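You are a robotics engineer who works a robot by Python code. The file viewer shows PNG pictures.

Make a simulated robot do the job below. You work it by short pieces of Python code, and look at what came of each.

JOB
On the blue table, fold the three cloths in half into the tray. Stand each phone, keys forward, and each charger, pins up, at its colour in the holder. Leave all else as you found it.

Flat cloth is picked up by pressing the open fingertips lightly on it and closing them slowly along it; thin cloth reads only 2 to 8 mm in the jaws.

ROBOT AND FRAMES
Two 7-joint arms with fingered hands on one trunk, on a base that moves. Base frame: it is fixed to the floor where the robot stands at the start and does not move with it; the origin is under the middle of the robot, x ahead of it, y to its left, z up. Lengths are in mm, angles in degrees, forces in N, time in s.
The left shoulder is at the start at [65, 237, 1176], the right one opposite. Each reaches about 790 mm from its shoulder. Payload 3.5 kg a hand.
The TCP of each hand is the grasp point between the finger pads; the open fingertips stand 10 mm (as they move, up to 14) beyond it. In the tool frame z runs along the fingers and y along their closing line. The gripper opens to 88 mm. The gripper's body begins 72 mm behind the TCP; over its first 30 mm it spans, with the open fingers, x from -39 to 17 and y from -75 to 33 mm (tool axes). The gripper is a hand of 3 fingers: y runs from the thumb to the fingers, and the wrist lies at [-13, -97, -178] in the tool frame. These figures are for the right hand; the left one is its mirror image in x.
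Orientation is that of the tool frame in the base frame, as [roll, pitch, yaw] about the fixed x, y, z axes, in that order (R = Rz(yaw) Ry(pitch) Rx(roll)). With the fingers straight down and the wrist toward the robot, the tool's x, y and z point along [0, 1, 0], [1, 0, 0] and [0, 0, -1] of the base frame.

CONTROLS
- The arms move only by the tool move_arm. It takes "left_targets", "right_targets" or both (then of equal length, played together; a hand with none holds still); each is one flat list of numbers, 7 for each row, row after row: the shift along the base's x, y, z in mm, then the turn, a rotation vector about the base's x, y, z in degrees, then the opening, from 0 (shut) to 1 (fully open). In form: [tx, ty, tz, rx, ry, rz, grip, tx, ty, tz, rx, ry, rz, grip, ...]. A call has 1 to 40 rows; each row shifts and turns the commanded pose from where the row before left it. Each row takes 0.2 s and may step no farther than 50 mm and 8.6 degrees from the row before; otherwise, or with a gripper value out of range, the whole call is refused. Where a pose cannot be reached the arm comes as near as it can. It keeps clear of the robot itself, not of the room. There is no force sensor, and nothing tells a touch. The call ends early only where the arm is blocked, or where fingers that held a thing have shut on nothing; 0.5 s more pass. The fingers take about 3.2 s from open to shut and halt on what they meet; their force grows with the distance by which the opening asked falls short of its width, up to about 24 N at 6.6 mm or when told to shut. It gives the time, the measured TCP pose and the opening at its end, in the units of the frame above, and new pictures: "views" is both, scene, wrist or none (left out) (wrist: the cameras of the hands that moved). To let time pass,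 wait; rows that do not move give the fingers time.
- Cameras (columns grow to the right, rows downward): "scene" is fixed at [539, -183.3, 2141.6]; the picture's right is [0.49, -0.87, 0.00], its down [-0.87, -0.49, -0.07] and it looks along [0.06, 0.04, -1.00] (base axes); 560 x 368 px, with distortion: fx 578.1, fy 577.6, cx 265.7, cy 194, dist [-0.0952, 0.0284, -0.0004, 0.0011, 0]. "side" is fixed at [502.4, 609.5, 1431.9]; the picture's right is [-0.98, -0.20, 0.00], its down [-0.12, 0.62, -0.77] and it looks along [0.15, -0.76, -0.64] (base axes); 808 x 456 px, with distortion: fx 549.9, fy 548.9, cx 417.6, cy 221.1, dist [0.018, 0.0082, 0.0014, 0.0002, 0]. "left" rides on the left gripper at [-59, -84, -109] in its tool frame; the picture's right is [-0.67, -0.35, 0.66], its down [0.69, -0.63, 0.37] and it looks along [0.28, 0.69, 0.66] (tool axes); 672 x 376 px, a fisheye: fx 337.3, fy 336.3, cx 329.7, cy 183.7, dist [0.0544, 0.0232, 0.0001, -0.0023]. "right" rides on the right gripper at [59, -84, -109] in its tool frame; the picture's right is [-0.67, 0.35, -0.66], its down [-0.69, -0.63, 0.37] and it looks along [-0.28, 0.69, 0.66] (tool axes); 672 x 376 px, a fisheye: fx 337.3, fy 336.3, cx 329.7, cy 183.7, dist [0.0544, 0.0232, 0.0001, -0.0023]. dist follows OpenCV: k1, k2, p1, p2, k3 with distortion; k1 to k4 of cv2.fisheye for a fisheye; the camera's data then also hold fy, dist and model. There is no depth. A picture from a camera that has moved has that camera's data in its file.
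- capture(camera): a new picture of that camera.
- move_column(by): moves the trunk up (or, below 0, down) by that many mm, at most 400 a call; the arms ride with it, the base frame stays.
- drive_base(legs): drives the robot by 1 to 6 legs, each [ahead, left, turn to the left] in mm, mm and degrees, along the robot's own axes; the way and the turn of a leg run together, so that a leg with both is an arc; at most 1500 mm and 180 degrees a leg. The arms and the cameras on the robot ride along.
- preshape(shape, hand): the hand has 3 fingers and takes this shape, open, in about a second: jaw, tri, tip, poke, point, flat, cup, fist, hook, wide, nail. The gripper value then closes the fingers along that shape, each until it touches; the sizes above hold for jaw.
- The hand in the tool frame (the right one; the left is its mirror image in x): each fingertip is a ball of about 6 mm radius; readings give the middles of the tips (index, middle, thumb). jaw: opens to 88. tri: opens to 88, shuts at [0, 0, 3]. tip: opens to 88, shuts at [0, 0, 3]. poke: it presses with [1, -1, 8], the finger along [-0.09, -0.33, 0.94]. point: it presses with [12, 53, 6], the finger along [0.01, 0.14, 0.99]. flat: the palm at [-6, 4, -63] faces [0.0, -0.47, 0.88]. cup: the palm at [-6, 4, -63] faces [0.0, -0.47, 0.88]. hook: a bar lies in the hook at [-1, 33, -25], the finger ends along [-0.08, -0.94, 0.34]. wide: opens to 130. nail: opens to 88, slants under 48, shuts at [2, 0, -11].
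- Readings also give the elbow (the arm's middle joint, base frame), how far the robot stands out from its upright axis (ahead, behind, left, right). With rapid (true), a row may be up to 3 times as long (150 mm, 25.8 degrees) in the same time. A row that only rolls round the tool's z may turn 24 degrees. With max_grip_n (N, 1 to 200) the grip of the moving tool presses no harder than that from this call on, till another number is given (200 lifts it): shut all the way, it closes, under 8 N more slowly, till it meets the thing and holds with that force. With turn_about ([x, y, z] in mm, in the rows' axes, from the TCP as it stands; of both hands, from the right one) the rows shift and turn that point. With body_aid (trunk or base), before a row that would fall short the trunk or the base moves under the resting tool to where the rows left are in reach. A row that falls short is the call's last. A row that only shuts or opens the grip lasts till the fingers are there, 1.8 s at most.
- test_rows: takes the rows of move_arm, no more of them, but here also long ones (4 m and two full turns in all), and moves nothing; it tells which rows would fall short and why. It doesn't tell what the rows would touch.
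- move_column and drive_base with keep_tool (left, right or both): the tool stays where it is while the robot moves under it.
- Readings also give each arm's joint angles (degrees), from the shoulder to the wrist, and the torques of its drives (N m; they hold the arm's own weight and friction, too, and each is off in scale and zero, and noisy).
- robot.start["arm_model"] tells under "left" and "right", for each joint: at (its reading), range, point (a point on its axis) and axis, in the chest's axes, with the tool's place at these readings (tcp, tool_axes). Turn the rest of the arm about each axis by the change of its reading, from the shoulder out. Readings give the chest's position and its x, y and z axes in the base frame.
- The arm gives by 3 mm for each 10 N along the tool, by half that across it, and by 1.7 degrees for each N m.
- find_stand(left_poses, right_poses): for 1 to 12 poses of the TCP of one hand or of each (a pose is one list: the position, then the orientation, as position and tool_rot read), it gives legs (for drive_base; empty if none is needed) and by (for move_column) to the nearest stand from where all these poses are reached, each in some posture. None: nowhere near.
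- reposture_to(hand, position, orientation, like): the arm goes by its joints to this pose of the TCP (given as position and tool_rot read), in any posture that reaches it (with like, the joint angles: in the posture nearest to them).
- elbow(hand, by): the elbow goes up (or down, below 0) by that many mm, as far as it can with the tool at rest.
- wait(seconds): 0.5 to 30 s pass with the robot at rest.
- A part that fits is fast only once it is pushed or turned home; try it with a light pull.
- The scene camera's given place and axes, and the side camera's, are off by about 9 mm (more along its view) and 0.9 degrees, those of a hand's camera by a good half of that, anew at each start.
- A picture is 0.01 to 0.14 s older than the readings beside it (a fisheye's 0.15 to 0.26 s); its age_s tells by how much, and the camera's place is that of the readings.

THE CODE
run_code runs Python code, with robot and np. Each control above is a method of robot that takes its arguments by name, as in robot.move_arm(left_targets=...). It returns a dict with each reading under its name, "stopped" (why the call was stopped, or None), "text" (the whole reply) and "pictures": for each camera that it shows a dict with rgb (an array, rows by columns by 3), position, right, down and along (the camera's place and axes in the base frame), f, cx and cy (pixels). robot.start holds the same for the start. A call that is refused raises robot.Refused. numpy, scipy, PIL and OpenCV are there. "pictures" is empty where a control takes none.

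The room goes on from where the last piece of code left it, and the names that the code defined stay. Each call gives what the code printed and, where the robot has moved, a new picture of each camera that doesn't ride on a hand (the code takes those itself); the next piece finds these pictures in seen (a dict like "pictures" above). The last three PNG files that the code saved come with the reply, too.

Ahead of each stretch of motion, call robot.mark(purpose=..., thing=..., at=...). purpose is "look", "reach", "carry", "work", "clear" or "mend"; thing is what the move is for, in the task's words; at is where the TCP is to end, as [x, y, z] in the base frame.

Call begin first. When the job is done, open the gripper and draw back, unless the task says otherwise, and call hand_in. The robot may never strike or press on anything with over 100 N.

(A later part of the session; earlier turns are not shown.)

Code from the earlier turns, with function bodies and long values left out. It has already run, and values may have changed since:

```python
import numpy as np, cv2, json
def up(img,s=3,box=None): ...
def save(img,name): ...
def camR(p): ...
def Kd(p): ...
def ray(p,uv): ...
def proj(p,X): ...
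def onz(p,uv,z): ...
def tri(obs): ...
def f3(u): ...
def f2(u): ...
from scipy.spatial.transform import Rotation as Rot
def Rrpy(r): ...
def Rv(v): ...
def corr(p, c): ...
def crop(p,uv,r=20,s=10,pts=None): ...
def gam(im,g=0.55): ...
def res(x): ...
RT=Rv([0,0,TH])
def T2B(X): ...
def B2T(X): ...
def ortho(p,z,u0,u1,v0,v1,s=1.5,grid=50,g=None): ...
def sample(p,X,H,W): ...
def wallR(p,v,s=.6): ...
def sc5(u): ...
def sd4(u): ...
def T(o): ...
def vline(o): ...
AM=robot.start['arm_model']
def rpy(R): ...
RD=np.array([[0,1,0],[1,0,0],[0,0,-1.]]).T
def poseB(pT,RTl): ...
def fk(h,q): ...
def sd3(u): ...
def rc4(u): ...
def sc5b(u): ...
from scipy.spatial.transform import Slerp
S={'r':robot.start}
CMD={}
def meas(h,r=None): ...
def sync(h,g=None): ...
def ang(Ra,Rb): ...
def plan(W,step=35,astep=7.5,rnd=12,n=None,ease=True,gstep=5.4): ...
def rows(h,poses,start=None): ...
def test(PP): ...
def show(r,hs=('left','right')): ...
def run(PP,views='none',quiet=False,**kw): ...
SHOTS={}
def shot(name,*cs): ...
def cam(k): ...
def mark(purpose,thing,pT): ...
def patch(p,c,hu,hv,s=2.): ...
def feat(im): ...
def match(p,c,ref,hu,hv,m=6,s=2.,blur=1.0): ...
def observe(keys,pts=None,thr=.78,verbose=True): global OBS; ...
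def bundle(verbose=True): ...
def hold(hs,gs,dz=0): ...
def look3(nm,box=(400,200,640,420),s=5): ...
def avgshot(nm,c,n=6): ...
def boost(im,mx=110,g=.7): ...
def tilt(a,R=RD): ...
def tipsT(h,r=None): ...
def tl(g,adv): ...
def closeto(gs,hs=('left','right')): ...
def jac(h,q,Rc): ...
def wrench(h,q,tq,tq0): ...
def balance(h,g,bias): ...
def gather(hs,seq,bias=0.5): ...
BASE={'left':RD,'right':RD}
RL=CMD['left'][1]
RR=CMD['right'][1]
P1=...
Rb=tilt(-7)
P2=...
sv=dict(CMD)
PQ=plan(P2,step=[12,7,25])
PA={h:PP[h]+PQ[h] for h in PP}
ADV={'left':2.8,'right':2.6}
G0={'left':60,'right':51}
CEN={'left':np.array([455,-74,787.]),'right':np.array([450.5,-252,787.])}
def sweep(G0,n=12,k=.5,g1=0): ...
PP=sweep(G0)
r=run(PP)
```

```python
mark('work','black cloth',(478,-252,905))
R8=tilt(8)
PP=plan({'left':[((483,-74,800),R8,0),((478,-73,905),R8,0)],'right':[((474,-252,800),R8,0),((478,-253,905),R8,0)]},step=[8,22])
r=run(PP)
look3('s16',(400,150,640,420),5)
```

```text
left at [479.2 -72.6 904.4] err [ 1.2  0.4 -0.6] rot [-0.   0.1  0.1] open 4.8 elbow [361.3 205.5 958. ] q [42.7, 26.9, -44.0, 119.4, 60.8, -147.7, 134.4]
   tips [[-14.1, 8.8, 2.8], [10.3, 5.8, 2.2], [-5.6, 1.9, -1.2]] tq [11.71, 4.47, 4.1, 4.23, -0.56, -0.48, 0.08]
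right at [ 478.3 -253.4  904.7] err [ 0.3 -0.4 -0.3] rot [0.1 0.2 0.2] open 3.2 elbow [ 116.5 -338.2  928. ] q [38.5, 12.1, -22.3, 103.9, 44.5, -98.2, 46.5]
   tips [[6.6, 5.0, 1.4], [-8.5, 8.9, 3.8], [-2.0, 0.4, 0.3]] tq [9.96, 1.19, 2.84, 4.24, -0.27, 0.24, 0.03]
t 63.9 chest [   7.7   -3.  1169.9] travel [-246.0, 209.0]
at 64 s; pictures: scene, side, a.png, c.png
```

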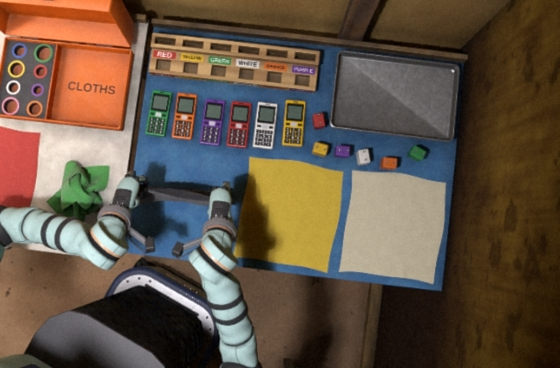

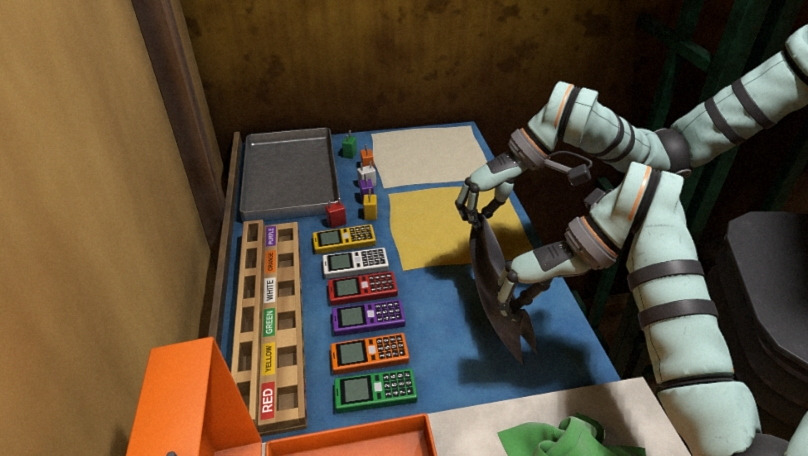

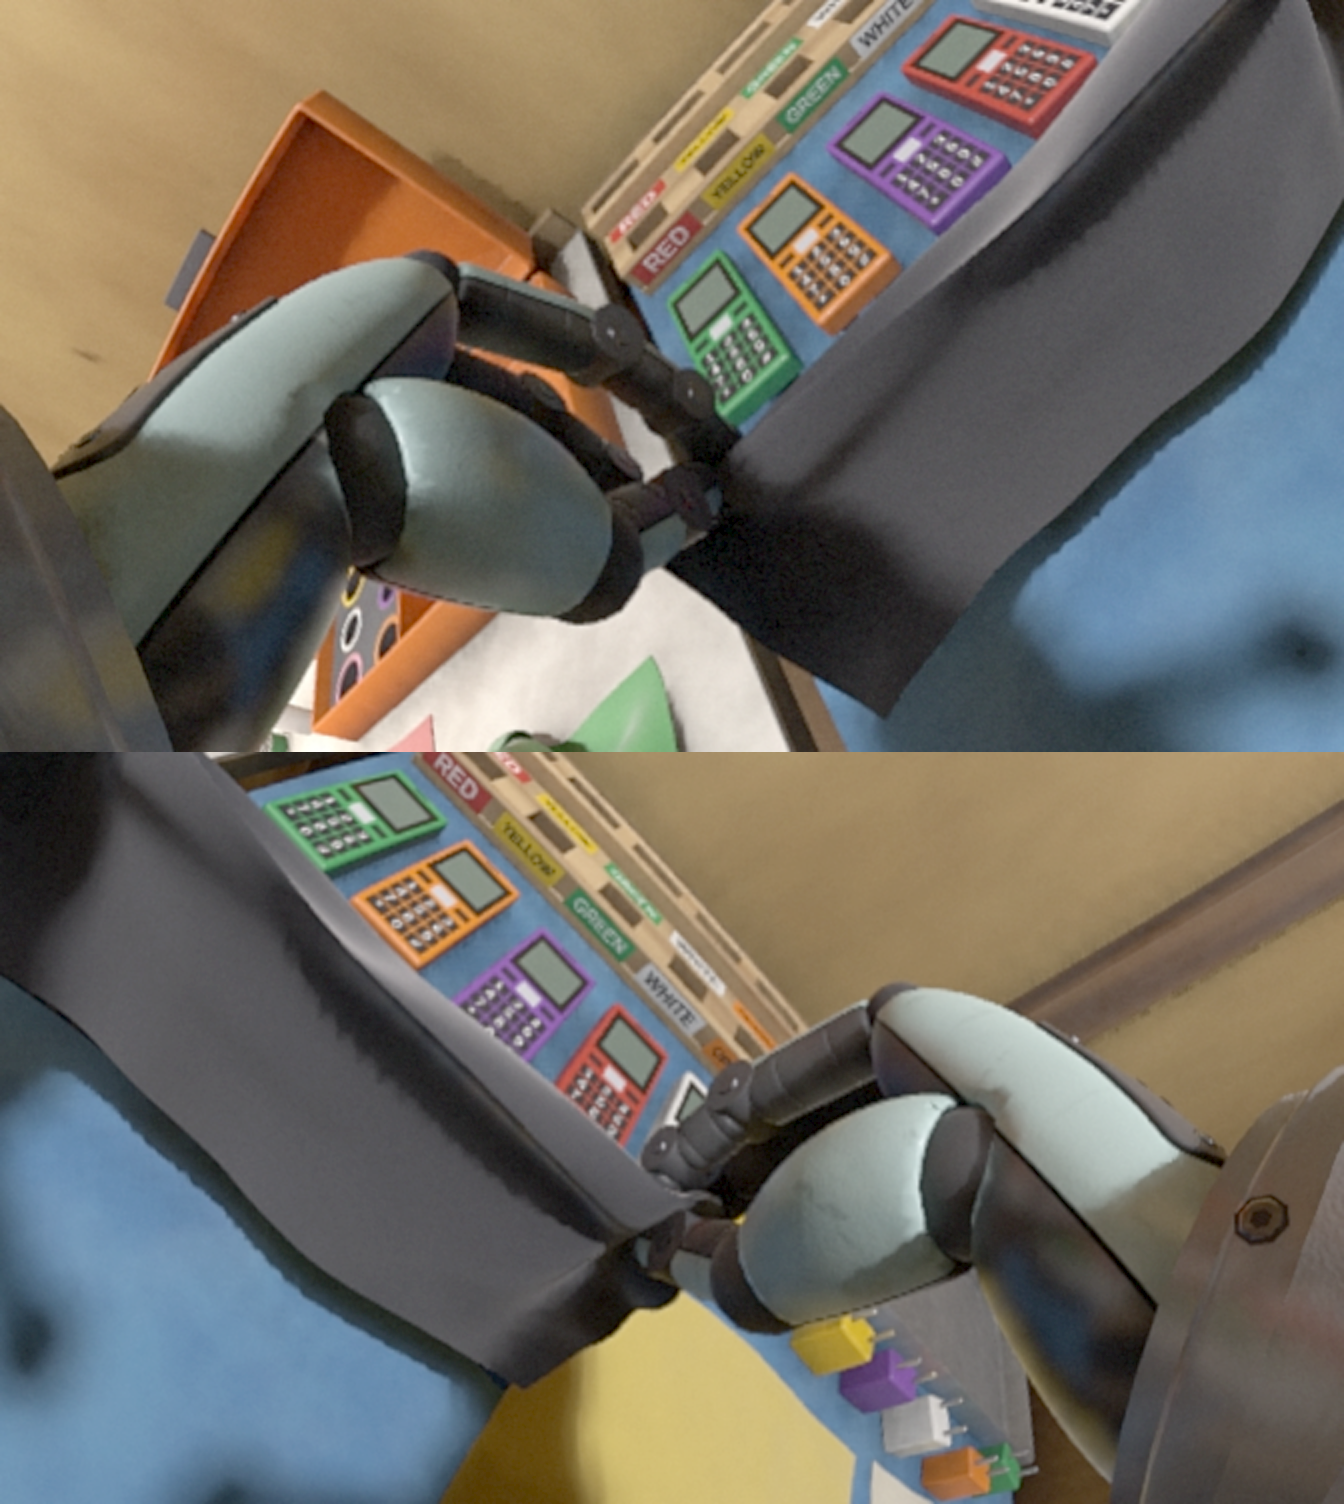

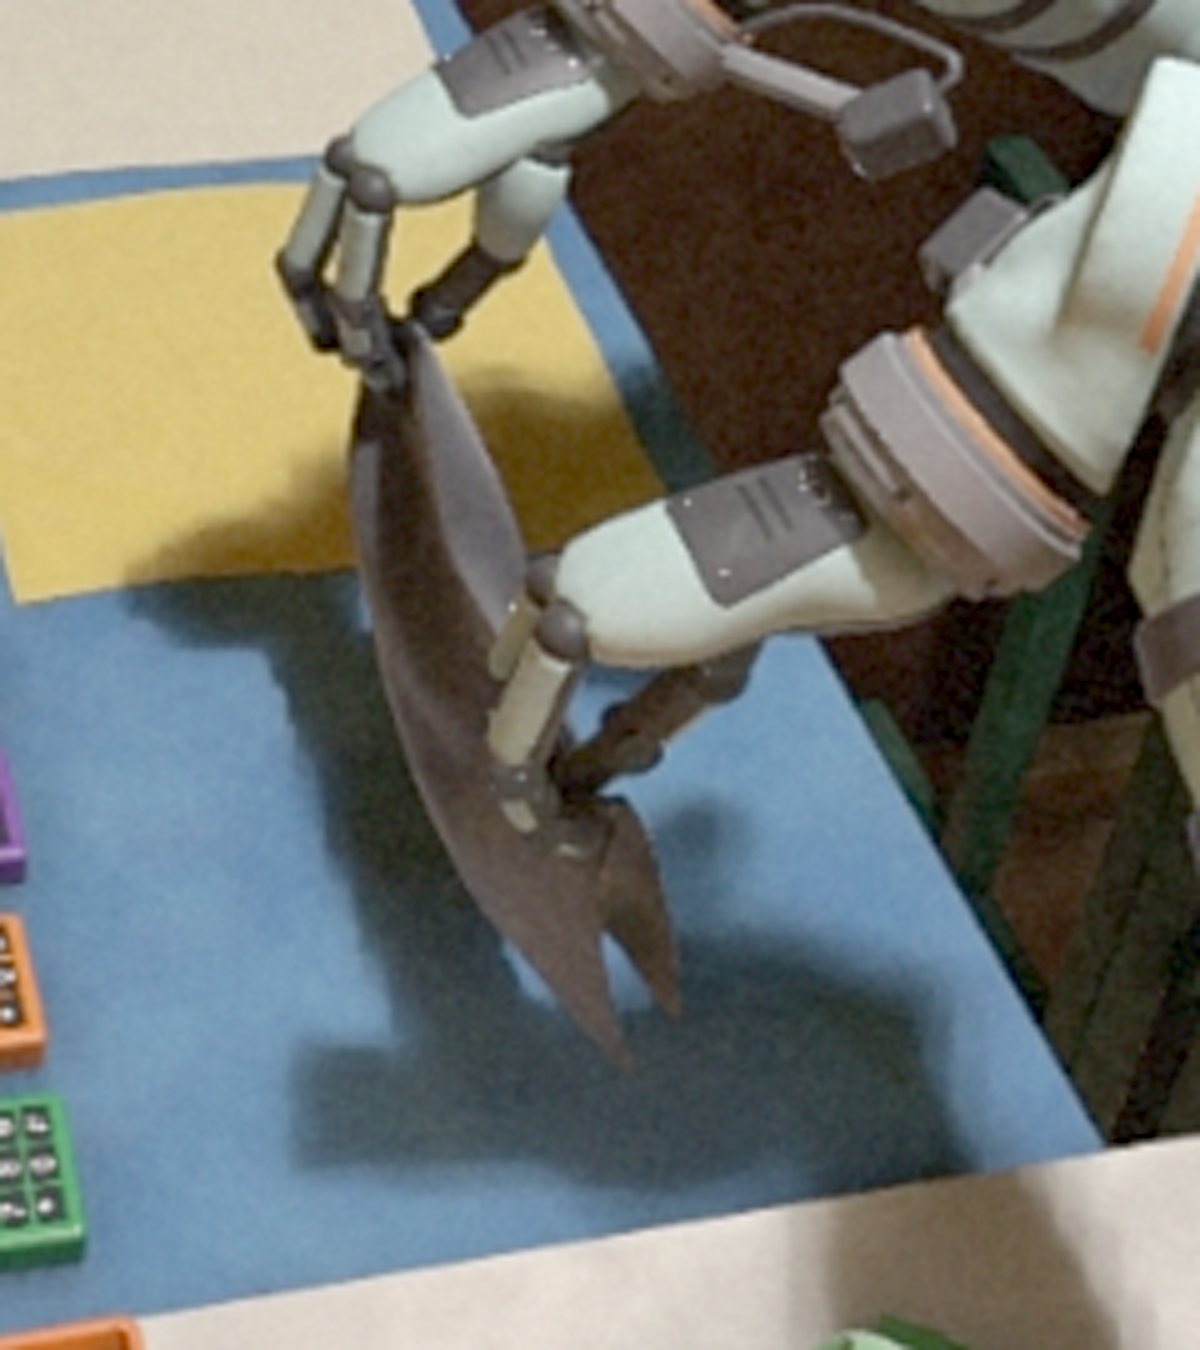

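```python
def sdc(px,box=(400,150),s=5): return (np.array(px)+.5)/s-.5+box
print('NL',T([(cam('s16_left'),f2((890,716))),(cam('s16_side'),sdc((678,1020)))]))
def onplaneT(p,uv,ax,val):
    v=B2T(ray(p,uv)[0]);o=B2T(p['position']);return o+v*(val-o[ax])/v[ax]
for v in [-50,-55,-60]: print('FL',onplaneT(cam('s16_side'),sdc((630,1073)),1,v))
for u in [470,478,486]: print('NR',onplaneT(cam('s16_right'),f2((525,636)),0,u))
def vert(p,u,s=2.5,v0=-310,v1=-20,z0=770,z1=940):
    vv,zz=np.meshgrid(np.arange(v1,v0,-1/s),np.arange(z1,z0,-1/s));H,W=vv.shape
    im=sample(p,T2B(np.c_[np.full(vv.size,u),vv.ravel(),zz.ravel()]),H,W)
    im=gam(im,.6)
    for z in range(z0+10,z1,20): y=int((z1-z)*s);cv2.line(im,(0,y),(W,y),(200,200,200),1);cv2.putText(im,str(z),(0,y),0,.4,(0,255,255),1)
    return im
save(np.hstack([vert(cam('s16_left'),476),vert(cam('s16_right'),476)]),'a.png')
```

```text
NL (array([448.4, -61.4, 821.1]), [array([ 0.1, -2.2]), array([0.9, 0.3])])
FL [467.1 -50.  818.5]
FL [464.3 -55.  811.1]
FL [461.6 -60.  803.8]
NR [ 470.  -275.8  829.1]
NR [ 478.  -282.9  814. ]
NR [ 486.  -290.   798.9]
at 64 s; pictures: a.png
```

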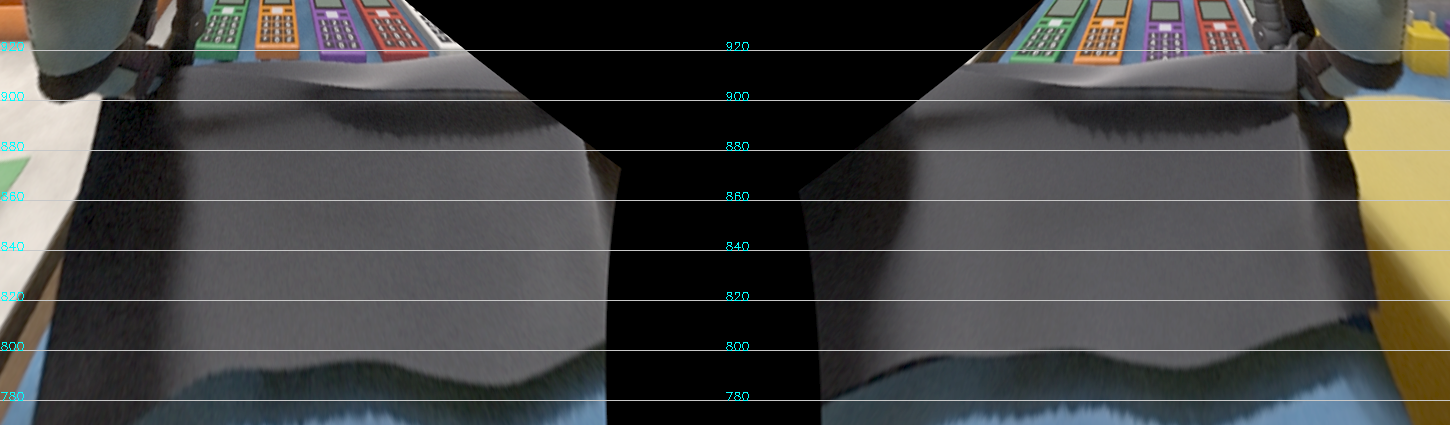

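```python
A=np.mean([SHOTS[k]['rgb'].astype(np.float32) for k in ['s1_side']],0)
b=avgshot('s16','side',6)
def boost2(im,mx=60): return boost(im,mx,.6)
save(np.hstack([boost2(up(SHOTS['s1_side']['rgb'],3,(560,0,808,456))),boost2(up(b,3,(560,0,808,456)))]),'a.png')
```

```text
at 65 s; pictures: a.png
```

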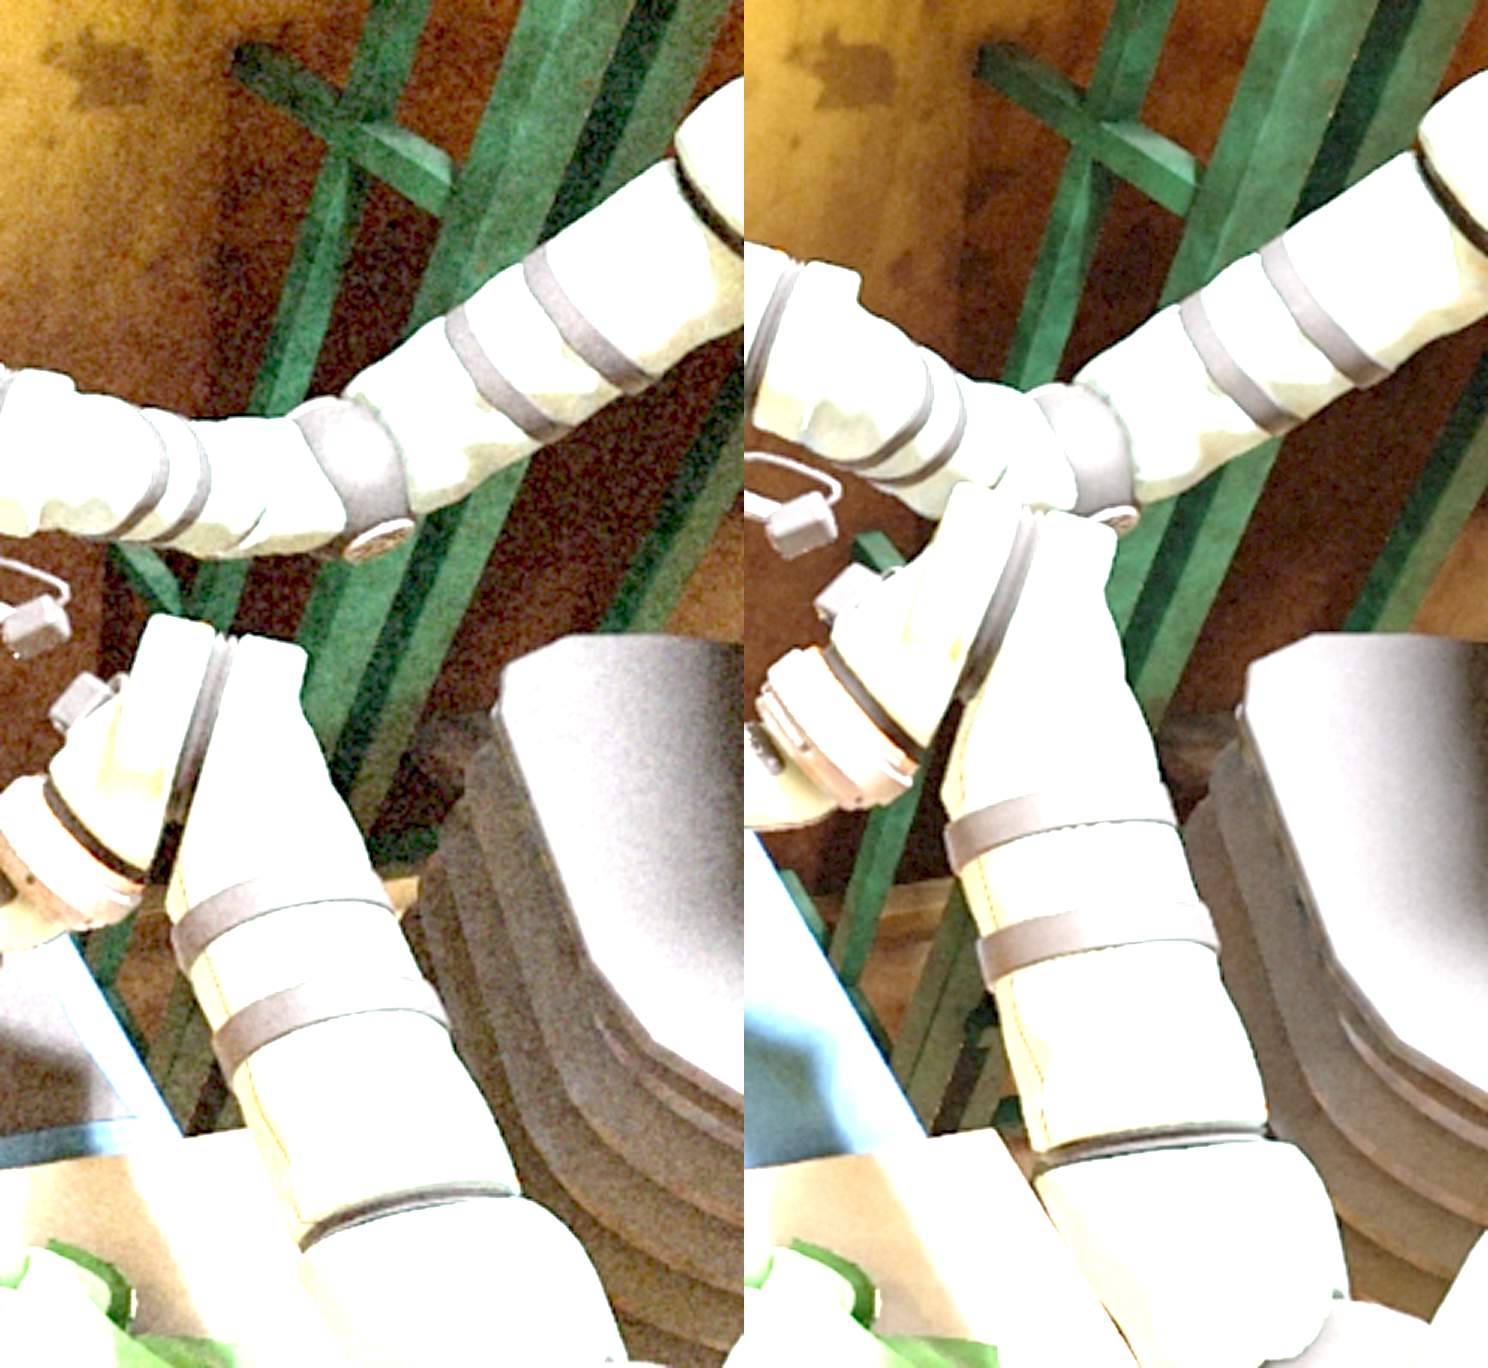

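```python
p=cam('s1_side');g=lambda px:sdc(px,(560,0),3)
w=onplaneT(p,g((232,62)),1,-787);print('wall end',w)
print('bracket end',onplaneT(p,g((445,215)),2,w[2]-15),onplaneT(p,g((445,215)),0,w[0]))
print('thin foot',onplaneT(p,g((100,985)),2,0))
for px in [(520,0),(300,620),(150,1070),(620,0),(185,1130),(720,0),(530,470)]:
    print(px,[onplaneT(p,g(px),1,v).round().tolist() for v in [-650,-600,-550,-500]])
print('low bar',onplaneT(cam('s0_side'),sd3((430,1105)),2,0),onplaneT(cam('s0_side'),sd3((430,1105)),2,60))
```

```text
wall end [ -44.  -787.   994.5]
bracket end [ -60.  -531.2  979.5] [ -44.  -512.4  989. ]
thin foot [-112.9 -703.3    0. ]
(520, 0) [[-158.0, -650.0, 1073.0], [-116.0, -600.0, 1091.0], [-74.0, -550.0, 1108.0], [-32.0, -500.0, 1126.0]]
(300, 620) [[-159.0, -650.0, 543.0], [-117.0, -600.0, 587.0], [-75.0, -550.0, 631.0], [-33.0, -500.0, 674.0]]
(150, 1070) [[-168.0, -650.0, -96.0], [-126.0, -600.0, -21.0], [-83.0, -550.0, 54.0], [-40.0, -500.0, 129.0]]
(620, 0) [[-236.0, -650.0, 1068.0], [-190.0, -600.0, 1086.0], [-144.0, -550.0, 1104.0], [-98.0, -500.0, 1122.0]]
(185, 1130) [[-244.0, -650.0, -228.0], [-197.0, -600.0, -146.0], [-151.0, -550.0, -65.0], [-105.0, -500.0, 17.0]]
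(720, 0) [[-315.0, -650.0, 1063.0], [-265.0, -600.0, 1081.0], [-215.0, -550.0, 1099.0], [-165.0, -500.0, 1117.0]]
(530, 470) [[-329.0, -650.0, 679.0], [-278.0, -600.0, 715.0], [-228.0, -550.0, 752.0], [-177.0, -500.0, 789.0]]
low bar [-194.7 -526.     0. ] [-157.2 -488.5   60. ]
at 65 s; pictures: none, as the robot has not moved
```

```python
def chestT(r=None):
    r=r or S['r'];return B2T(r['chest position']),RT.T@np.array(r['chest axes']).T
def fkJ(h,q):
    m=AM[h];R=np.eye(3);t=np.zeros(3);A=[];Pp=[]
    for i in range(7):
        a=AX[h][i];p=PTA[h][i];A.append(R@a);Pp.append(R@p+t)
        th=np.radians(q[i]-m['at'][i]);K=KX[h][i];Ri=np.eye(3)+np.sin(th)*K+(1-np.cos(th))*K@K
        t=t+R@(p-Ri@p);R=R@Ri
    tcp=R@np.array(m['tcp'])+t;A=np.array(A);Pp=np.array(Pp)
    return tcp,R@TA[h],np.vstack([np.cross(A,tcp-Pp).T,A.T]),Pp
AX={h:[np.array(a)/np.linalg.norm(a) for a in AM[h]['axis']] for h in AM};PTA={h:np.array(AM[h]['point']) for h in AM}
KX={h:[np.array([[0,-a[2],a[1]],[a[2],0,-a[0]],[-a[1],a[0],0]]) for a in AX[h]] for h in AM}
TA={h:Rot.from_matrix(np.array(AM[h]['tool_axes']).T).as_matrix() for h in AM}
LIM={h:np.array(AM[h]['range']) for h in AM}
def ikstep(h,q,pT,RTl,ch,W=np.ones(7),it=12,marg=4):
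    pc=ch[1].T@(np.array(pT)-ch[0]);Rc=ch[1].T@RTl;q=np.array(q,float)
    for _ in range(it):
        p,R,J,Pp=fkJ(h,q);e=np.r_[pc-p,200*Rot.from_matrix(Rc@R.T).as_rotvec()]
        if np.linalg.norm(e)<.3: break
        J=J.copy();J[3:]*=200;w=W.copy()
        for k in range(3):
            Jw=J*w;dq=np.degrees(w*(Jw.T@np.linalg.solve(Jw@Jw.T+25*np.eye(6),e)))
            bad=((q+dq<LIM[h][:,0]+marg)&(dq<0))|((q+dq>LIM[h][:,1]-marg)&(dq>0))
            if not bad.any(): break
            w=w*np.where(bad,1e-3,1)
        q=q+dq*min(1,12/np.abs(dq).max())
    p,R,J,Pp=fkJ(h,q);e=np.r_[pc-p,200*Rot.from_matrix(Rc@R.T).as_rotvec()]
    return q,np.linalg.norm(e),Pp@ch[1].T+ch[0]
def follow(h,q,poses,ch,W=np.ones(7),n=8,start=None):
    out=[]
    p,R,_,_=fkJ(h,q);p=ch[1]@p+ch[0];R=ch[1]@R
    for P1 in poses:
        p1,R1=np.array(P1[0],float),P1[1];m=int(max(1,np.linalg.norm(p1-p)/25,ang(R,R1)/6));sl=Slerp([0,1],Rot.from_matrix([R,R1]))
        for s in np.linspace(0,1,m+1)[1:]: q,e,Pp=ikstep(h,q,p+(p1-p)*s,sl(s).as_matrix(),ch,W)
        p,R=p1,R1;out.append((q,e,Pp))
    return out
ch0=chestT(robot.start)
for W in [np.ones(7),np.array([.5,.5,.7,.7,1,1,1]),np.array([1,1,1,1,.5,.5,.5])]:
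    for h,ps in [('left',[((465,-67,836),RD),((479,-73,904),R8)]),('right',[((464,-251,836),RD),((478,-253,905),R8)])]:
        o=follow(h,robot.start[h+'_joint angles'],ps,ch0,W);print(h,[(x[0].round(),x[2][3].round()) for x in o])
print('true L [43.9,33.4,-53.7,114.7,59.8,-130.4,134.2] 373,231,971 ; [42.7,26.9,-44,119.4,60.8,-147.7,134.4] 361,205,958')
print('true R [35.9,12.5,-26.2,97.3,43.6,-95,45.7] 104,-337,919 ; [38.5,12.1,-22.3,103.9,44.5,-98.2,46.5] 116,-338,928')
```

```text
left [(array([  43.,   32.,  -52.,  114.,   58., -130.,  132.]), array([368., 229., 966.])), (array([  46.,   30.,  -48.,  119.,   64., -146.,  138.]), array([377., 211., 974.]))]
right [(array([ 35.,   9., -23.,  96.,  42., -95.,  42.]), array([ 104., -322.,  914.])), (array([ 38.,  10., -20., 103.,  43., -98.,  44.]), array([ 116., -327.,  923.]))]
left [(array([  50.,   37.,  -60.,  114.,   63., -126.,  139.]), array([394., 231., 998.])), (array([  53.,   36.,  -56.,  119.,   70., -142.,  146.]), array([ 404.,  218., 1011.]))]
right [(array([ 36.,  11., -25.,  96.,  43., -95.,  44.]), array([ 105., -330.,  917.])), (array([ 38.,  11., -22., 103.,  44., -98.,  45.]), array([ 117., -334.,  926.]))]
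left [(array([  41.,   31.,  -51.,  114.,   57., -130.,  131.]), array([362., 228., 959.])), (array([  43.,   27.,  -45.,  119.,   60., -146.,  134.]), array([365., 206., 960.]))]
right [(array([ 36.,  13., -26.,  96.,  44., -94.,  46.]), array([ 105., -338.,  921.])), (array([ 39.,  13., -23., 103.,  44., -97.,  47.]), array([ 117., -341.,  929.]))]
true L [43.9,33.4,-53.7,114.7,59.8,-130.4,134.2] 373,231,971 ; [42.7,26.9,-44,119.4,60.8,-147.7,134.4] 361,205,958
true R [35.9,12.5,-26.2,97.3,43.6,-95,45.7] 104,-337,919 ; [38.5,12.1,-22.3,103.9,44.5,-98.2,46.5] 116,-338,928
at 65 s; pictures: none, as the robot has not moved
```

```python
WJ=np.array([1,1,1,1,.6,.6,.6])
def chest_at(uc,vc,phi,by=0,fx=0,pitch=6.83):
    Rz=Rv([0,0,phi]);return np.array([uc,vc,1169+by])+Rz@np.array([8.5+fx,2,0]),Rz@Rv([0,pitch,0])
def margin(h,q): return np.min(np.minimum(q-LIM[h][:,0],LIM[h][:,1]-q))
def seqs(vL,vR): 
    return {'left':[((700,-527,945),tilt(30)),((828,-527,880),tilt(35)),((730,-527,802),tilt(16)),((640,-527,900),tilt(16)),((466,vL,860),tilt(3)),((466,vL,790),tilt(2)),((490,vL,790),tilt(8)),((490,vL,945),tilt(20)),((700,-527,945),tilt(30)),((828,-527,880),tilt(35))],
            'right':[((700,-707,945),tilt(30)),((828,-707,880),tilt(35)),((730,-707,802),tilt(16)),((640,-707,900),tilt(16)),((466,vR,860),tilt(3)),((466,vR,790),tilt(2)),((490,vR,790),tilt(8)),((490,vR,945),tilt(20)),((700,-707,945),tilt(30)),((828,-707,880),tilt(35))]}
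def evalstand(uc,vc,phi,by,sq,fx=0,pitch=6.83,q0=None):
    ch=chest_at(uc,vc,phi,by,fx,pitch);res={}
    for h in sq:
        o=follow(h,(q0 or S['r'])[h+'_joint angles'],sq[h],ch,WJ)
        res[h]=dict(err=[round(x[1]) for x in o],d=[round(np.linalg.norm(x[2][5]-x[2][1])) for x in o],m=[round(margin(h,x[0])) for x in o],el=[x[2][3].round().astype(int).tolist() for x in o])
    return res
for st in [(120,-320,-18,-100),(120,-320,-18,-170),(120,-320,-12,-170)]:
    for nm,(vL,vR) in [('yellow',(-315,-497)),('white',(-556,-728))]:
        R_=evalstand(*st,seqs(vL,vR));print(st,nm)
        for h in R_: print('  ',h,R_[h])
```

```text
(120, -320, -18, -100) yellow
   left {'err': [0, 0, 0, 0, 49, 81, 88, 62, 0, 0], 'd': [483, 569, 536, 469, 256, 256, 257, 255, 483, 569], 'm': [39, 33, 35, 29, 4, 4, 4, 4, 24, 26], 'el': [[531, -229, 1020], [514, -267, 1033], [517, -239, 989], [516, -235, 980], [536, -94, 1200], [539, -112, 1195], [539, -103, 1194], [455, -139, 1319], [490, -273, 1202], [502, -293, 1083]]}
   right {'err': [0, 0, 0, 0, 0, 0, 0, 9, 0, 0], 'd': [451, 570, 522, 425, 267, 288, 298, 257, 451, 570], 'm': [51, 39, 46, 45, 6, 11, 13, 4, 41, 39], 'el': [[286, -730, 894], [362, -680, 958], [306, -705, 894], [260, -745, 885], [244, -669, 823], [203, -697, 817], [207, -710, 826], [247, -486, 815], [301, -688, 876], [365, -665, 950]]}
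(120, -320, -18, -100) white
   left {'err': [0, 0, 0, 0, 29, 0, 0, 20, 0, 0], 'd': [483, 569, 536, 469, 435, 460, 463, 427, 484, 569], 'm': [39, 33, 35, 29, 7, 9, 14, 4, 35, 32], 'el': [[531, -229, 1020], [514, -267, 1033], [517, -239, 989], [516, -235, 980], [394, -282, 866], [385, -278, 857], [412, -271, 870], [380, -310, 882], [517, -235, 983], [512, -265, 1020]]}
   right {'err': [0, 0, 0, 0, 0, 0, 0, 0, 0, 0], 'd': [451, 570, 522, 425, 320, 338, 347, 300, 451, 570], 'm': [51, 39, 46, 45, 18, 23, 25, 14, 46, 39], 'el': [[286, -730, 894], [362, -680, 958], [306, -705, 894], [260, -745, 885], [123, -799, 880], [107, -756, 834], [116, -733, 817], [146, -788, 871], [294, -707, 883], [364, -671, 953]]}
(120, -320, -18, -170) yellow
   left {'err': [0, 0, 0, 0, 32, 39, 47, 31, 0, 0], 'd': [483, 559, 523, 468, 258, 257, 257, 255, 483, 559], 'm': [36, 37, 38, 17, 4, 4, 4, 4, 31, 28], 'el': [[533, -236, 981], [525, -255, 994], [526, -234, 942], [517, -250, 934], [487, -146, 1215], [399, -233, 1265], [400, -233, 1264], [411, -139, 1283], [474, -260, 1174], [505, -283, 1064]]}
   right {'err': [0, 0, 0, 0, 0, 0, 0, 6, 0, 0], 'd': [451, 560, 509, 424, 259, 268, 276, 256, 451, 560], 'm': [51, 43, 45, 45, 5, 7, 9, 4, 48, 42], 'el': [[315, -727, 857], [369, -680, 905], [321, -702, 840], [297, -733, 839], [313, -756, 893], [262, -715, 791], [252, -705, 778], [340, -718, 887], [319, -719, 853], [370, -677, 903]]}
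(120, -320, -18, -170) white
   left {'err': [0, 0, 0, 0, 0, 0, 0, 0, 0, 0], 'd': [483, 559, 523, 468, 438, 443, 446, 437, 482, 559], 'm': [36, 37, 38, 17, 7, 5, 4, 7, 34, 38], 'el': [[533, -236, 981], [525, -255, 994], [526, -234, 942], [517, -250, 934], [483, -295, 1110], [491, -304, 1057], [489, -306, 1061], [434, -296, 1189], [521, -233, 1107], [520, -264, 1033]]}
   right {'err': [0, 0, 0, 0, 0, 0, 0, 0, 0, 0], 'd': [451, 560, 509, 424, 317, 322, 328, 306, 451, 560], 'm': [51, 43, 45, 45, 18, 19, 20, 15, 41, 39], 'el': [[315, -727, 857], [369, -680, 905], [321, -702, 840], [297, -733, 839], [166, -807, 831], [154, -752, 768], [170, -717, 747], [208, -789, 828], [332, -686, 842], [373, -665, 899]]}
(120, -320, -12, -170) yellow
   left {'err': [0, 0, 0, 0, 16, 19, 24, 17, 0, 0], 'd': [506, 584, 547, 490, 258, 258, 258, 256, 505, 584], 'm': [33, 23, 29, 28, 4, 4, 4, 4, 38, 22], 'el': [[508, -232, 998], [476, -285, 996], [496, -242, 953], [496, -242, 952], [490, -105, 1180], [505, -116, 1153], [531, -60, 1058], [413, -112, 1267], [474, -246, 1137], [471, -292, 1019]]}
   right {'err': [0, 0, 0, 0, 15, 9, 0, 42, 0, 0], 'd': [429, 537, 486, 402, 256, 255, 255, 255, 428, 537], 'm': [46, 48, 49, 39, 4, 4, 4, 4, 42, 42], 'el': [[328, -731, 844], [377, -687, 875], [329, -705, 822], [309, -737, 829], [342, -750, 890], [280, -706, 779], [242, -636, 728], [316, -486, 775], [352, -675, 827], [384, -663, 867]]}
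(120, -320, -12, -170) white
   left {'err': [0, 0, 0, 0, 0, 0, 0, 0, 0, 0], 'd': [506, 584, 547, 490, 457, 461, 464, 454, 505, 584], 'm': [33, 23, 29, 28, 6, 8, 8, 5, 38, 23], 'el': [[508, -232, 998], [476, -285, 996], [496, -242, 953], [496, -242, 952], [477, -281, 1048], [478, -281, 988], [479, -280, 988], [450, -284, 1133], [508, -228, 1053], [475, -286, 1004]]}
   right {'err': [0, 0, 0, 0, 0, 0, 0, 0, 0, 0], 'd': [429, 537, 486, 402, 299, 303, 308, 289, 428, 537], 'm': [46, 48, 49, 39, 14, 14, 16, 11, 44, 43], 'el': [[328, -731, 844], [377, -687, 875], [329, -705, 822], [309, -737, 829], [168, -813, 831], [158, -753, 763], [178, -714, 740], [211, -799, 828], [349, -683, 828], [383, -666, 868]]}
at 65 s; pictures: none, as the robot has not moved
```

```python
def simseq(h,q,steps,verbose=True):
    # steps: (stand, pose) ; a change of stand with pose None = ride along
    out=[]
    for st,pose in steps:
        ch=chest_at(*st)
        if pose is None:
            p,R,_,Pp=fkJ(h,q);out.append((q,0,Pp@ch[1].T+ch[0],ch[1]@p+ch[0]));continue
        q,e,Pp=follow(h,q,[pose],ch,WJ)[0];out.append((q,e,Pp,np.array(pose[0])))
    if verbose:
        for q,e,Pp,p in out: print('  ',h[0],p.round(),'e',round(e),'d',round(np.linalg.norm(Pp[5]-Pp[1])),'m',round(margin(h,q)),'el',Pp[3].round(),'q',q.round())
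    return out
S0=(0,0,-22.5,-60);S1=(120,-310,-17,-60)
def lay(v): return [(S1,((822,v,885),tilt(33))),(S1,((730,v,802),tilt(16))),(S1,((670,v,880),tilt(16)))]
def cyc(S2,vp,v): return [(S2,None),(S2,((466,vp,860),tilt(3))),(S2,((466,vp,790),tilt(2))),(S2,((490,vp,790),tilt(8))),(S2,((520,vp,955),tilt(25))),(S1,None),(S1,((760,v,950),tilt(30)))]+lay(v)
Ry=Rv([0,0,-5.5])
SY=(20,-280,-17,-60);SW=(40,-290,-17,-60)
for h,p0,v,vy,vw in [('left',(498,-254,960),-513,-315,-556),('right',(481,-433,960),-693,-497,-728)]:
    simseq(h,S['r'][h+'_joint angles'],[(S0,(p0,Ry@tilt(25))),(S1,None),(S1,((760,v,950),tilt(30)))]+lay(v)+cyc(SY,vy,v)+cyc(SW,vw,v))
```

```text
l [ 498 -254  960] e 0 d 461 m 27 el [ 396.   48. 1017.] q [  77.   10.  -58.   88.   55. -137.  134.]
   l [ 640. -515.  960.] e 0 d 461 m 27 el [ 510. -224. 1017.] q [  77.   10.  -58.   88.   55. -137.  134.]
   l [ 760 -513  950] e 0 d 523 m 39 el [ 529. -220. 1079.] q [  89.   16.  -74.   66.   46. -100.  122.]
   l [ 822 -513  885] e 0 d 574 m 29 el [ 503. -262. 1058.] q [ 88.   6. -86.  37.  37. -73. 118.]
   l [ 730 -513  802] e 0 d 548 m 32 el [ 505. -234. 1016.] q [ 79.   9. -77.  54.  45. -87. 119.]
   l [ 670 -513  880] e 0 d 493 m 36 el [ 516. -213. 1020.] q [  78.   13.  -66.   78.   54. -116.  128.]
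   l [ 570. -483.  880.] e 0 d 493 m 36 el [ 416. -183. 1020.] q [  78.   13.  -66.   78.   54. -116.  128.]
   l [ 466 -315  860] e 0 d 326 m 5 el [372. -43. 908.] q [  46.   27.  -45.  124.   80. -159.  145.]
   l [ 466 -315  790] e 0 d 350 m 26 el [372. -20. 912.] q [  45.   32.  -57.  118.   60. -133.  135.]
   l [ 490 -315  790] e 0 d 359 m 28 el [383. -17. 927.] q [  48.   35.  -61.  116.   52. -127.  134.]
   l [ 520 -315  955] e 0 d 315 m 7 el [397. -53. 938.] q [  53.   29.  -44.  127.   61. -157.  135.]
   l [ 620. -345.  955.] e 0 d 315 m 7 el [497. -83. 938.] q [  53.   29.  -44.  127.   61. -157.  135.]
   l [ 760 -513  950] e 0 d 523 m 39 el [ 529. -220. 1078.] q [  89.   16.  -73.   66.   46. -100.  122.]
   l [ 822 -513  885] e 0 d 574 m 29 el [ 503. -262. 1057.] q [ 88.   6. -85.  37.  37. -73. 118.]
   l [ 730 -513  802] e 0 d 548 m 32 el [ 505. -234. 1015.] q [ 79.   9. -76.  54.  45. -87. 119.]
   l [ 670 -513  880] e 0 d 493 m 36 el [ 516. -213. 1018.] q [  77.   13.  -65.   78.   54. -116.  128.]
   l [ 590. -493.  880.] e 0 d 493 m 36 el [ 436. -193. 1018.] q [  77.   13.  -65.   78.   54. -116.  128.]
   l [ 466 -556  860] e 0 d 506 m 18 el [ 376. -261.  983.] q [  72.   -5.  -56.   73.   62. -133.  136.]
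   l [ 466 -556  790] e 0 d 523 m 18 el [ 372. -256.  972.] q [  71.   -5.  -66.   66.   56. -117.  133.]
   l [ 490 -556  790] e 0 d 529 m 19 el [ 377. -257.  980.] q [  73.   -4.  -70.   64.   53. -113.  134.]
   l [ 520 -556  955] e 0 d 498 m 22 el [ 399. -263. 1031.] q [  82.   -1.  -61.   76.   55. -137.  138.]
   l [ 600. -576.  955.] e 0 d 498 m 22 el [ 479. -283. 1031.] q [  82.   -1.  -61.   76.   55. -137.  138.]
   l [ 760 -513  950] e 0 d 523 m 40 el [ 530. -220. 1084.] q [ 90.  17. -76.  66.  48. -99. 123.]
   l [ 822 -513  885] e 0 d 574 m 29 el [ 503. -262. 1060.] q [ 89.   6. -87.  37.  38. -73. 118.]
   l [ 730 -513  802] e 0 d 548 m 32 el [ 506. -235. 1020.] q [ 80.   9. -78.  54.  47. -87. 120.]
   l [ 670 -513  880] e 0 d 493 m 37 el [ 519. -213. 1027.] q [  79.   14.  -68.   78.   56. -115.  129.]
   r [ 481 -433  960] e 0 d 403 m 39 el [  89. -426.  905.] q [ 40.  30.  -2. 105.  56. -84.  31.]
   r [ 640. -695.  960.] e 0 d 403 m 39 el [ 250. -726.  905.] q [ 40.  30.  -2. 105.  56. -84.  31.]
   r [ 760 -693  950] e 0 d 504 m 46 el [ 322. -691.  945.] q [ 54.  23.  -6.  74.  45. -59.  16.]
   r [ 822 -693  885] e 0 d 568 m 40 el [ 359. -665.  980.] q [ 64.  19. -14.  42.  48. -30.  -4.]
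   r [ 730 -693  802] e 0 d 529 m 44 el [ 303. -682.  917.] q [ 48.  21. -12.  64.  45. -56.  12.]
   r [ 670 -693  880] e 0 d 455 m 48 el [ 268. -705.  902.] q [ 42.  25.  -7.  90.  52. -79.  26.]
   r [ 570. -663.  880.] e 0 d 455 m 48 el [ 168. -675.  902.] q [ 42.  25.  -7.  90.  52. -79.  26.]
   r [ 466 -497  860] e 0 d 363 m 29 el [ 151. -583.  850.] q [  34.    8.  -18.  115.   49. -120.   56.]
   r [ 466 -497  790] e 0 d 387 m 35 el [ 122. -607.  842.] q [  29.   14.  -25.  109.   42. -102.   53.]
   r [ 490 -497  790] e 0 d 397 m 37 el [ 125. -618.  847.] q [ 30.  16. -27. 107.  36. -90.  51.]
   r [ 520 -497  955] e 0 d 352 m 26 el [ 178. -615.  876.] q [ 41.  14. -19. 118.  38. -99.  53.]
   r [ 620. -527.  955.] e 0 d 352 m 26 el [ 278. -645.  876.] q [ 41.  14. -19. 118.  38. -99.  53.]
   r [ 760 -693  950] e 0 d 503 m 54 el [ 315. -722.  965.] q [ 56.  31. -18.  74.  48. -54.  24.]
   r [ 822 -693  885] e 0 d 568 m 40 el [ 358. -681.  991.] q [ 65.  24. -27.  42.  52. -26.   4.]
   r [ 730 -693  802] e 0 d 528 m 51 el [ 301. -709.  935.] q [ 51.  28. -24.  64.  49. -51.  20.]
   r [ 670 -693  880] e 0 d 455 m 54 el [ 258. -748.  934.] q [ 44.  37. -19.  90.  56. -71.  34.]
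   r [ 590. -673.  880.] e 0 d 455 m 54 el [ 178. -728.  934.] q [ 44.  37. -19.  90.  56. -71.  34.]
   r [ 466 -728  860] e 0 d 402 m 39 el [  87. -786.  954.] q [ 31.  54. -15. 105.  75. -83.  39.]
   r [ 466 -728  790] e 0 d 424 m 45 el [  80. -762.  917.] q [ 26.  47. -15.  99.  66. -76.  31.]
   r [ 490 -728  790] e 0 d 433 m 47 el [  86. -747.  903.] q [ 26.  42. -13.  97.  61. -70.  25.]
   r [ 520 -728  955] e 0 d 393 m 36 el [ 107. -768.  935.] q [ 33.  46.  -4. 108.  65. -72.  31.]
   r [ 600. -748.  955.] e 0 d 393 m 36 el [ 187. -788.  935.] q [ 33.  46.  -4. 108.  65. -72.  31.]
   r [ 760 -693  950] e 0 d 503 m 51 el [ 317. -711.  957.] q [ 55.  28. -13.  74.  47. -56.  21.]
   r [ 822 -693  885] e 0 d 568 m 40 el [ 358. -675.  986.] q [ 65.  22. -21.  42.  51. -28.   1.]
   r [ 730 -693  802] e 0 d 528 m 48 el [ 301. -699.  927.] q [ 50.  25. -19.  64.  48. -53.  17.]
   r [ 670 -693  880] e 0 d 455 m 54 el [ 261. -733.  920.] q [ 43.  32. -14.  90.  54. -74.  31.]
at 65 s; pictures: none, as the robot has not moved
```

```python
mark('carry','black cloth',(730,-693,802))
PP=plan({'left':[((484,-130,950),Rv([0,0,-2])@tilt(16),0),((498,-254,960),Ry@tilt(25),0)],'right':[((478,-310,950),Rv([0,0,-2])@tilt(16),0),((481,-433,960),Ry@tilt(25),0)]},step=32)
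if test(PP): r=run(PP)
r=robot.move_column(by=-60,keep_tool='both');S['r']=r;show(r);print(r['chest axes'],r['stands out'],r['robot x, y, heading'])
shot('s17','scene','side','left','right')
```

```text
TEST 8 rows: ['every row is in reach']
left at [ 498.9 -253.3  958.7] err [ 0.9  0.7 -1.3] rot [-0.  -0.   0.2] open 3.0 elbow [ 387.    57.1 1044. ] q [70.7, 10.1, -61.5, 87.3, 45.5, -130.6, 133.1]
   tips [[-14.0, 9.8, 2.9], [10.3, 5.8, 2.2], [-6.3, 3.2, -0.9]] tq [15.19, 3.89, 4.71, 3.25, -0.56, -0.63, 0.05]
right at [ 481.6 -433.4  959.4] err [ 0.6 -0.4 -0.6] rot [ 0.   0.1 -0. ] open 3.2 elbow [  62.9 -419.8  946. ] q [34.0, 28.9, -6.1, 103.1, 49.6, -72.5, 27.2]
   tips [[6.6, 5.0, 1.4], [-8.1, 10.4, 2.8], [-2.0, 0.4, 0.3]] tq [10.65, 4.57, 3.84, 4.07, -0.29, 0.35, 0.09]
t 67.4 chest [   7.9   -4.5 1169.2] travel [-246.0, 209.0]
left at [ 498.2 -253.5  959.4] err [ 0.2  0.5 -0.6] rot [-0.  -0.   0.2] open 3.0 elbow [397.   34.4 972. ] q [73.4, 7.2, -49.6, 95.1, 51.3, -148.7, 133.1]
   tips [[-14.0, 9.8, 2.9], [10.3, 5.8, 2.2], [-6.3, 3.2, -0.9]] tq [15.53, 3.83, 4.28, 3.08, -0.7, -0.5, 0.01]
right at [ 481.5 -433.8  960.2] err [ 0.5 -0.8  0.2] rot [-0.1  0.  -0. ] open 3.0 elbow [  94.4 -448.1  901. ] q [41.7, 33.6, -2.8, 111.7, 57.7, -86.6, 37.3]
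   tips [[6.6, 5.0, 1.4], [-8.1, 10.4, 2.8], [-2.0, 0.4, 0.3]] tq [10.15, 4.7, 3.59, 3.08, -0.34, 0.44, 0.03]
t 69.0 chest [  28.4  -13.3 1106.2] travel [-186.0, 269.0]
[[0.9811, 0.0002, -0.1936], [0.0, 1.0, 0.0012], [0.1936, -0.0011, 0.9811]] [640.0, 260.0, 300.0, 450.0] [-0.2, -2.1, 0.2]
at 69 s; pictures: scene, side
```

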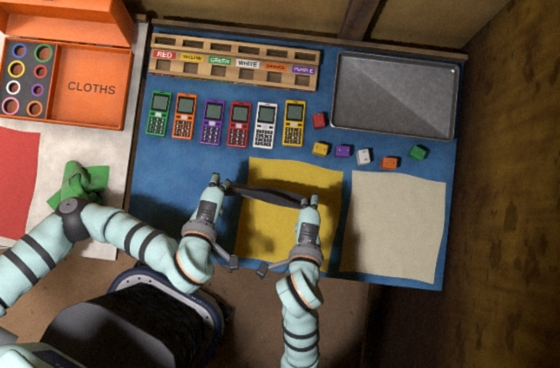

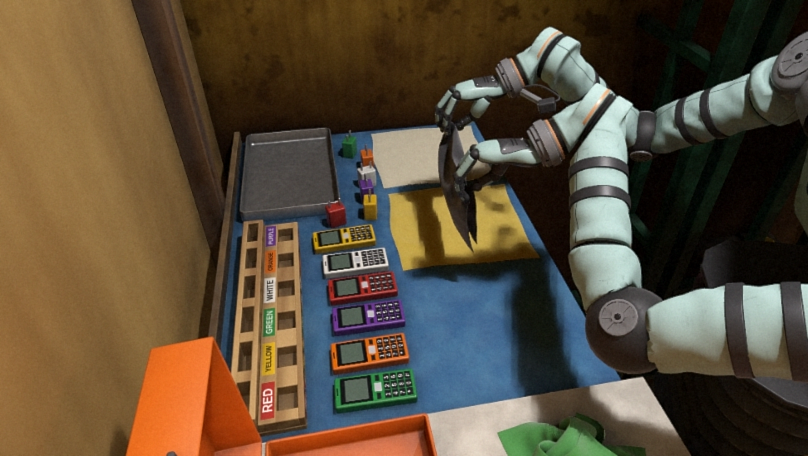

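```python
sc=SHOTS['s17_scene']['rgb'];sd=SHOTS['s17_side']['rgb']
save(np.vstack([gam(up(SHOTS['s1_scene']['rgb'],5,(0,250,260,368)),.45),gam(up(sc,5,(0,250,260,368)),.45)]),'a.png')
save(np.hstack([boost2(up(SHOTS['s1_side']['rgb'],4,(660,190,808,456)),90),boost2(up(sd,4,(660,190,808,456)),90)]),'b.png')
save(gam(np.vstack([up(SHOTS['s17_left']['rgb'],2),up(SHOTS['s17_right']['rgb'],2)]),.6),'c.png')
```

```text
at 69 s; pictures: a.png, b.png, c.png
```

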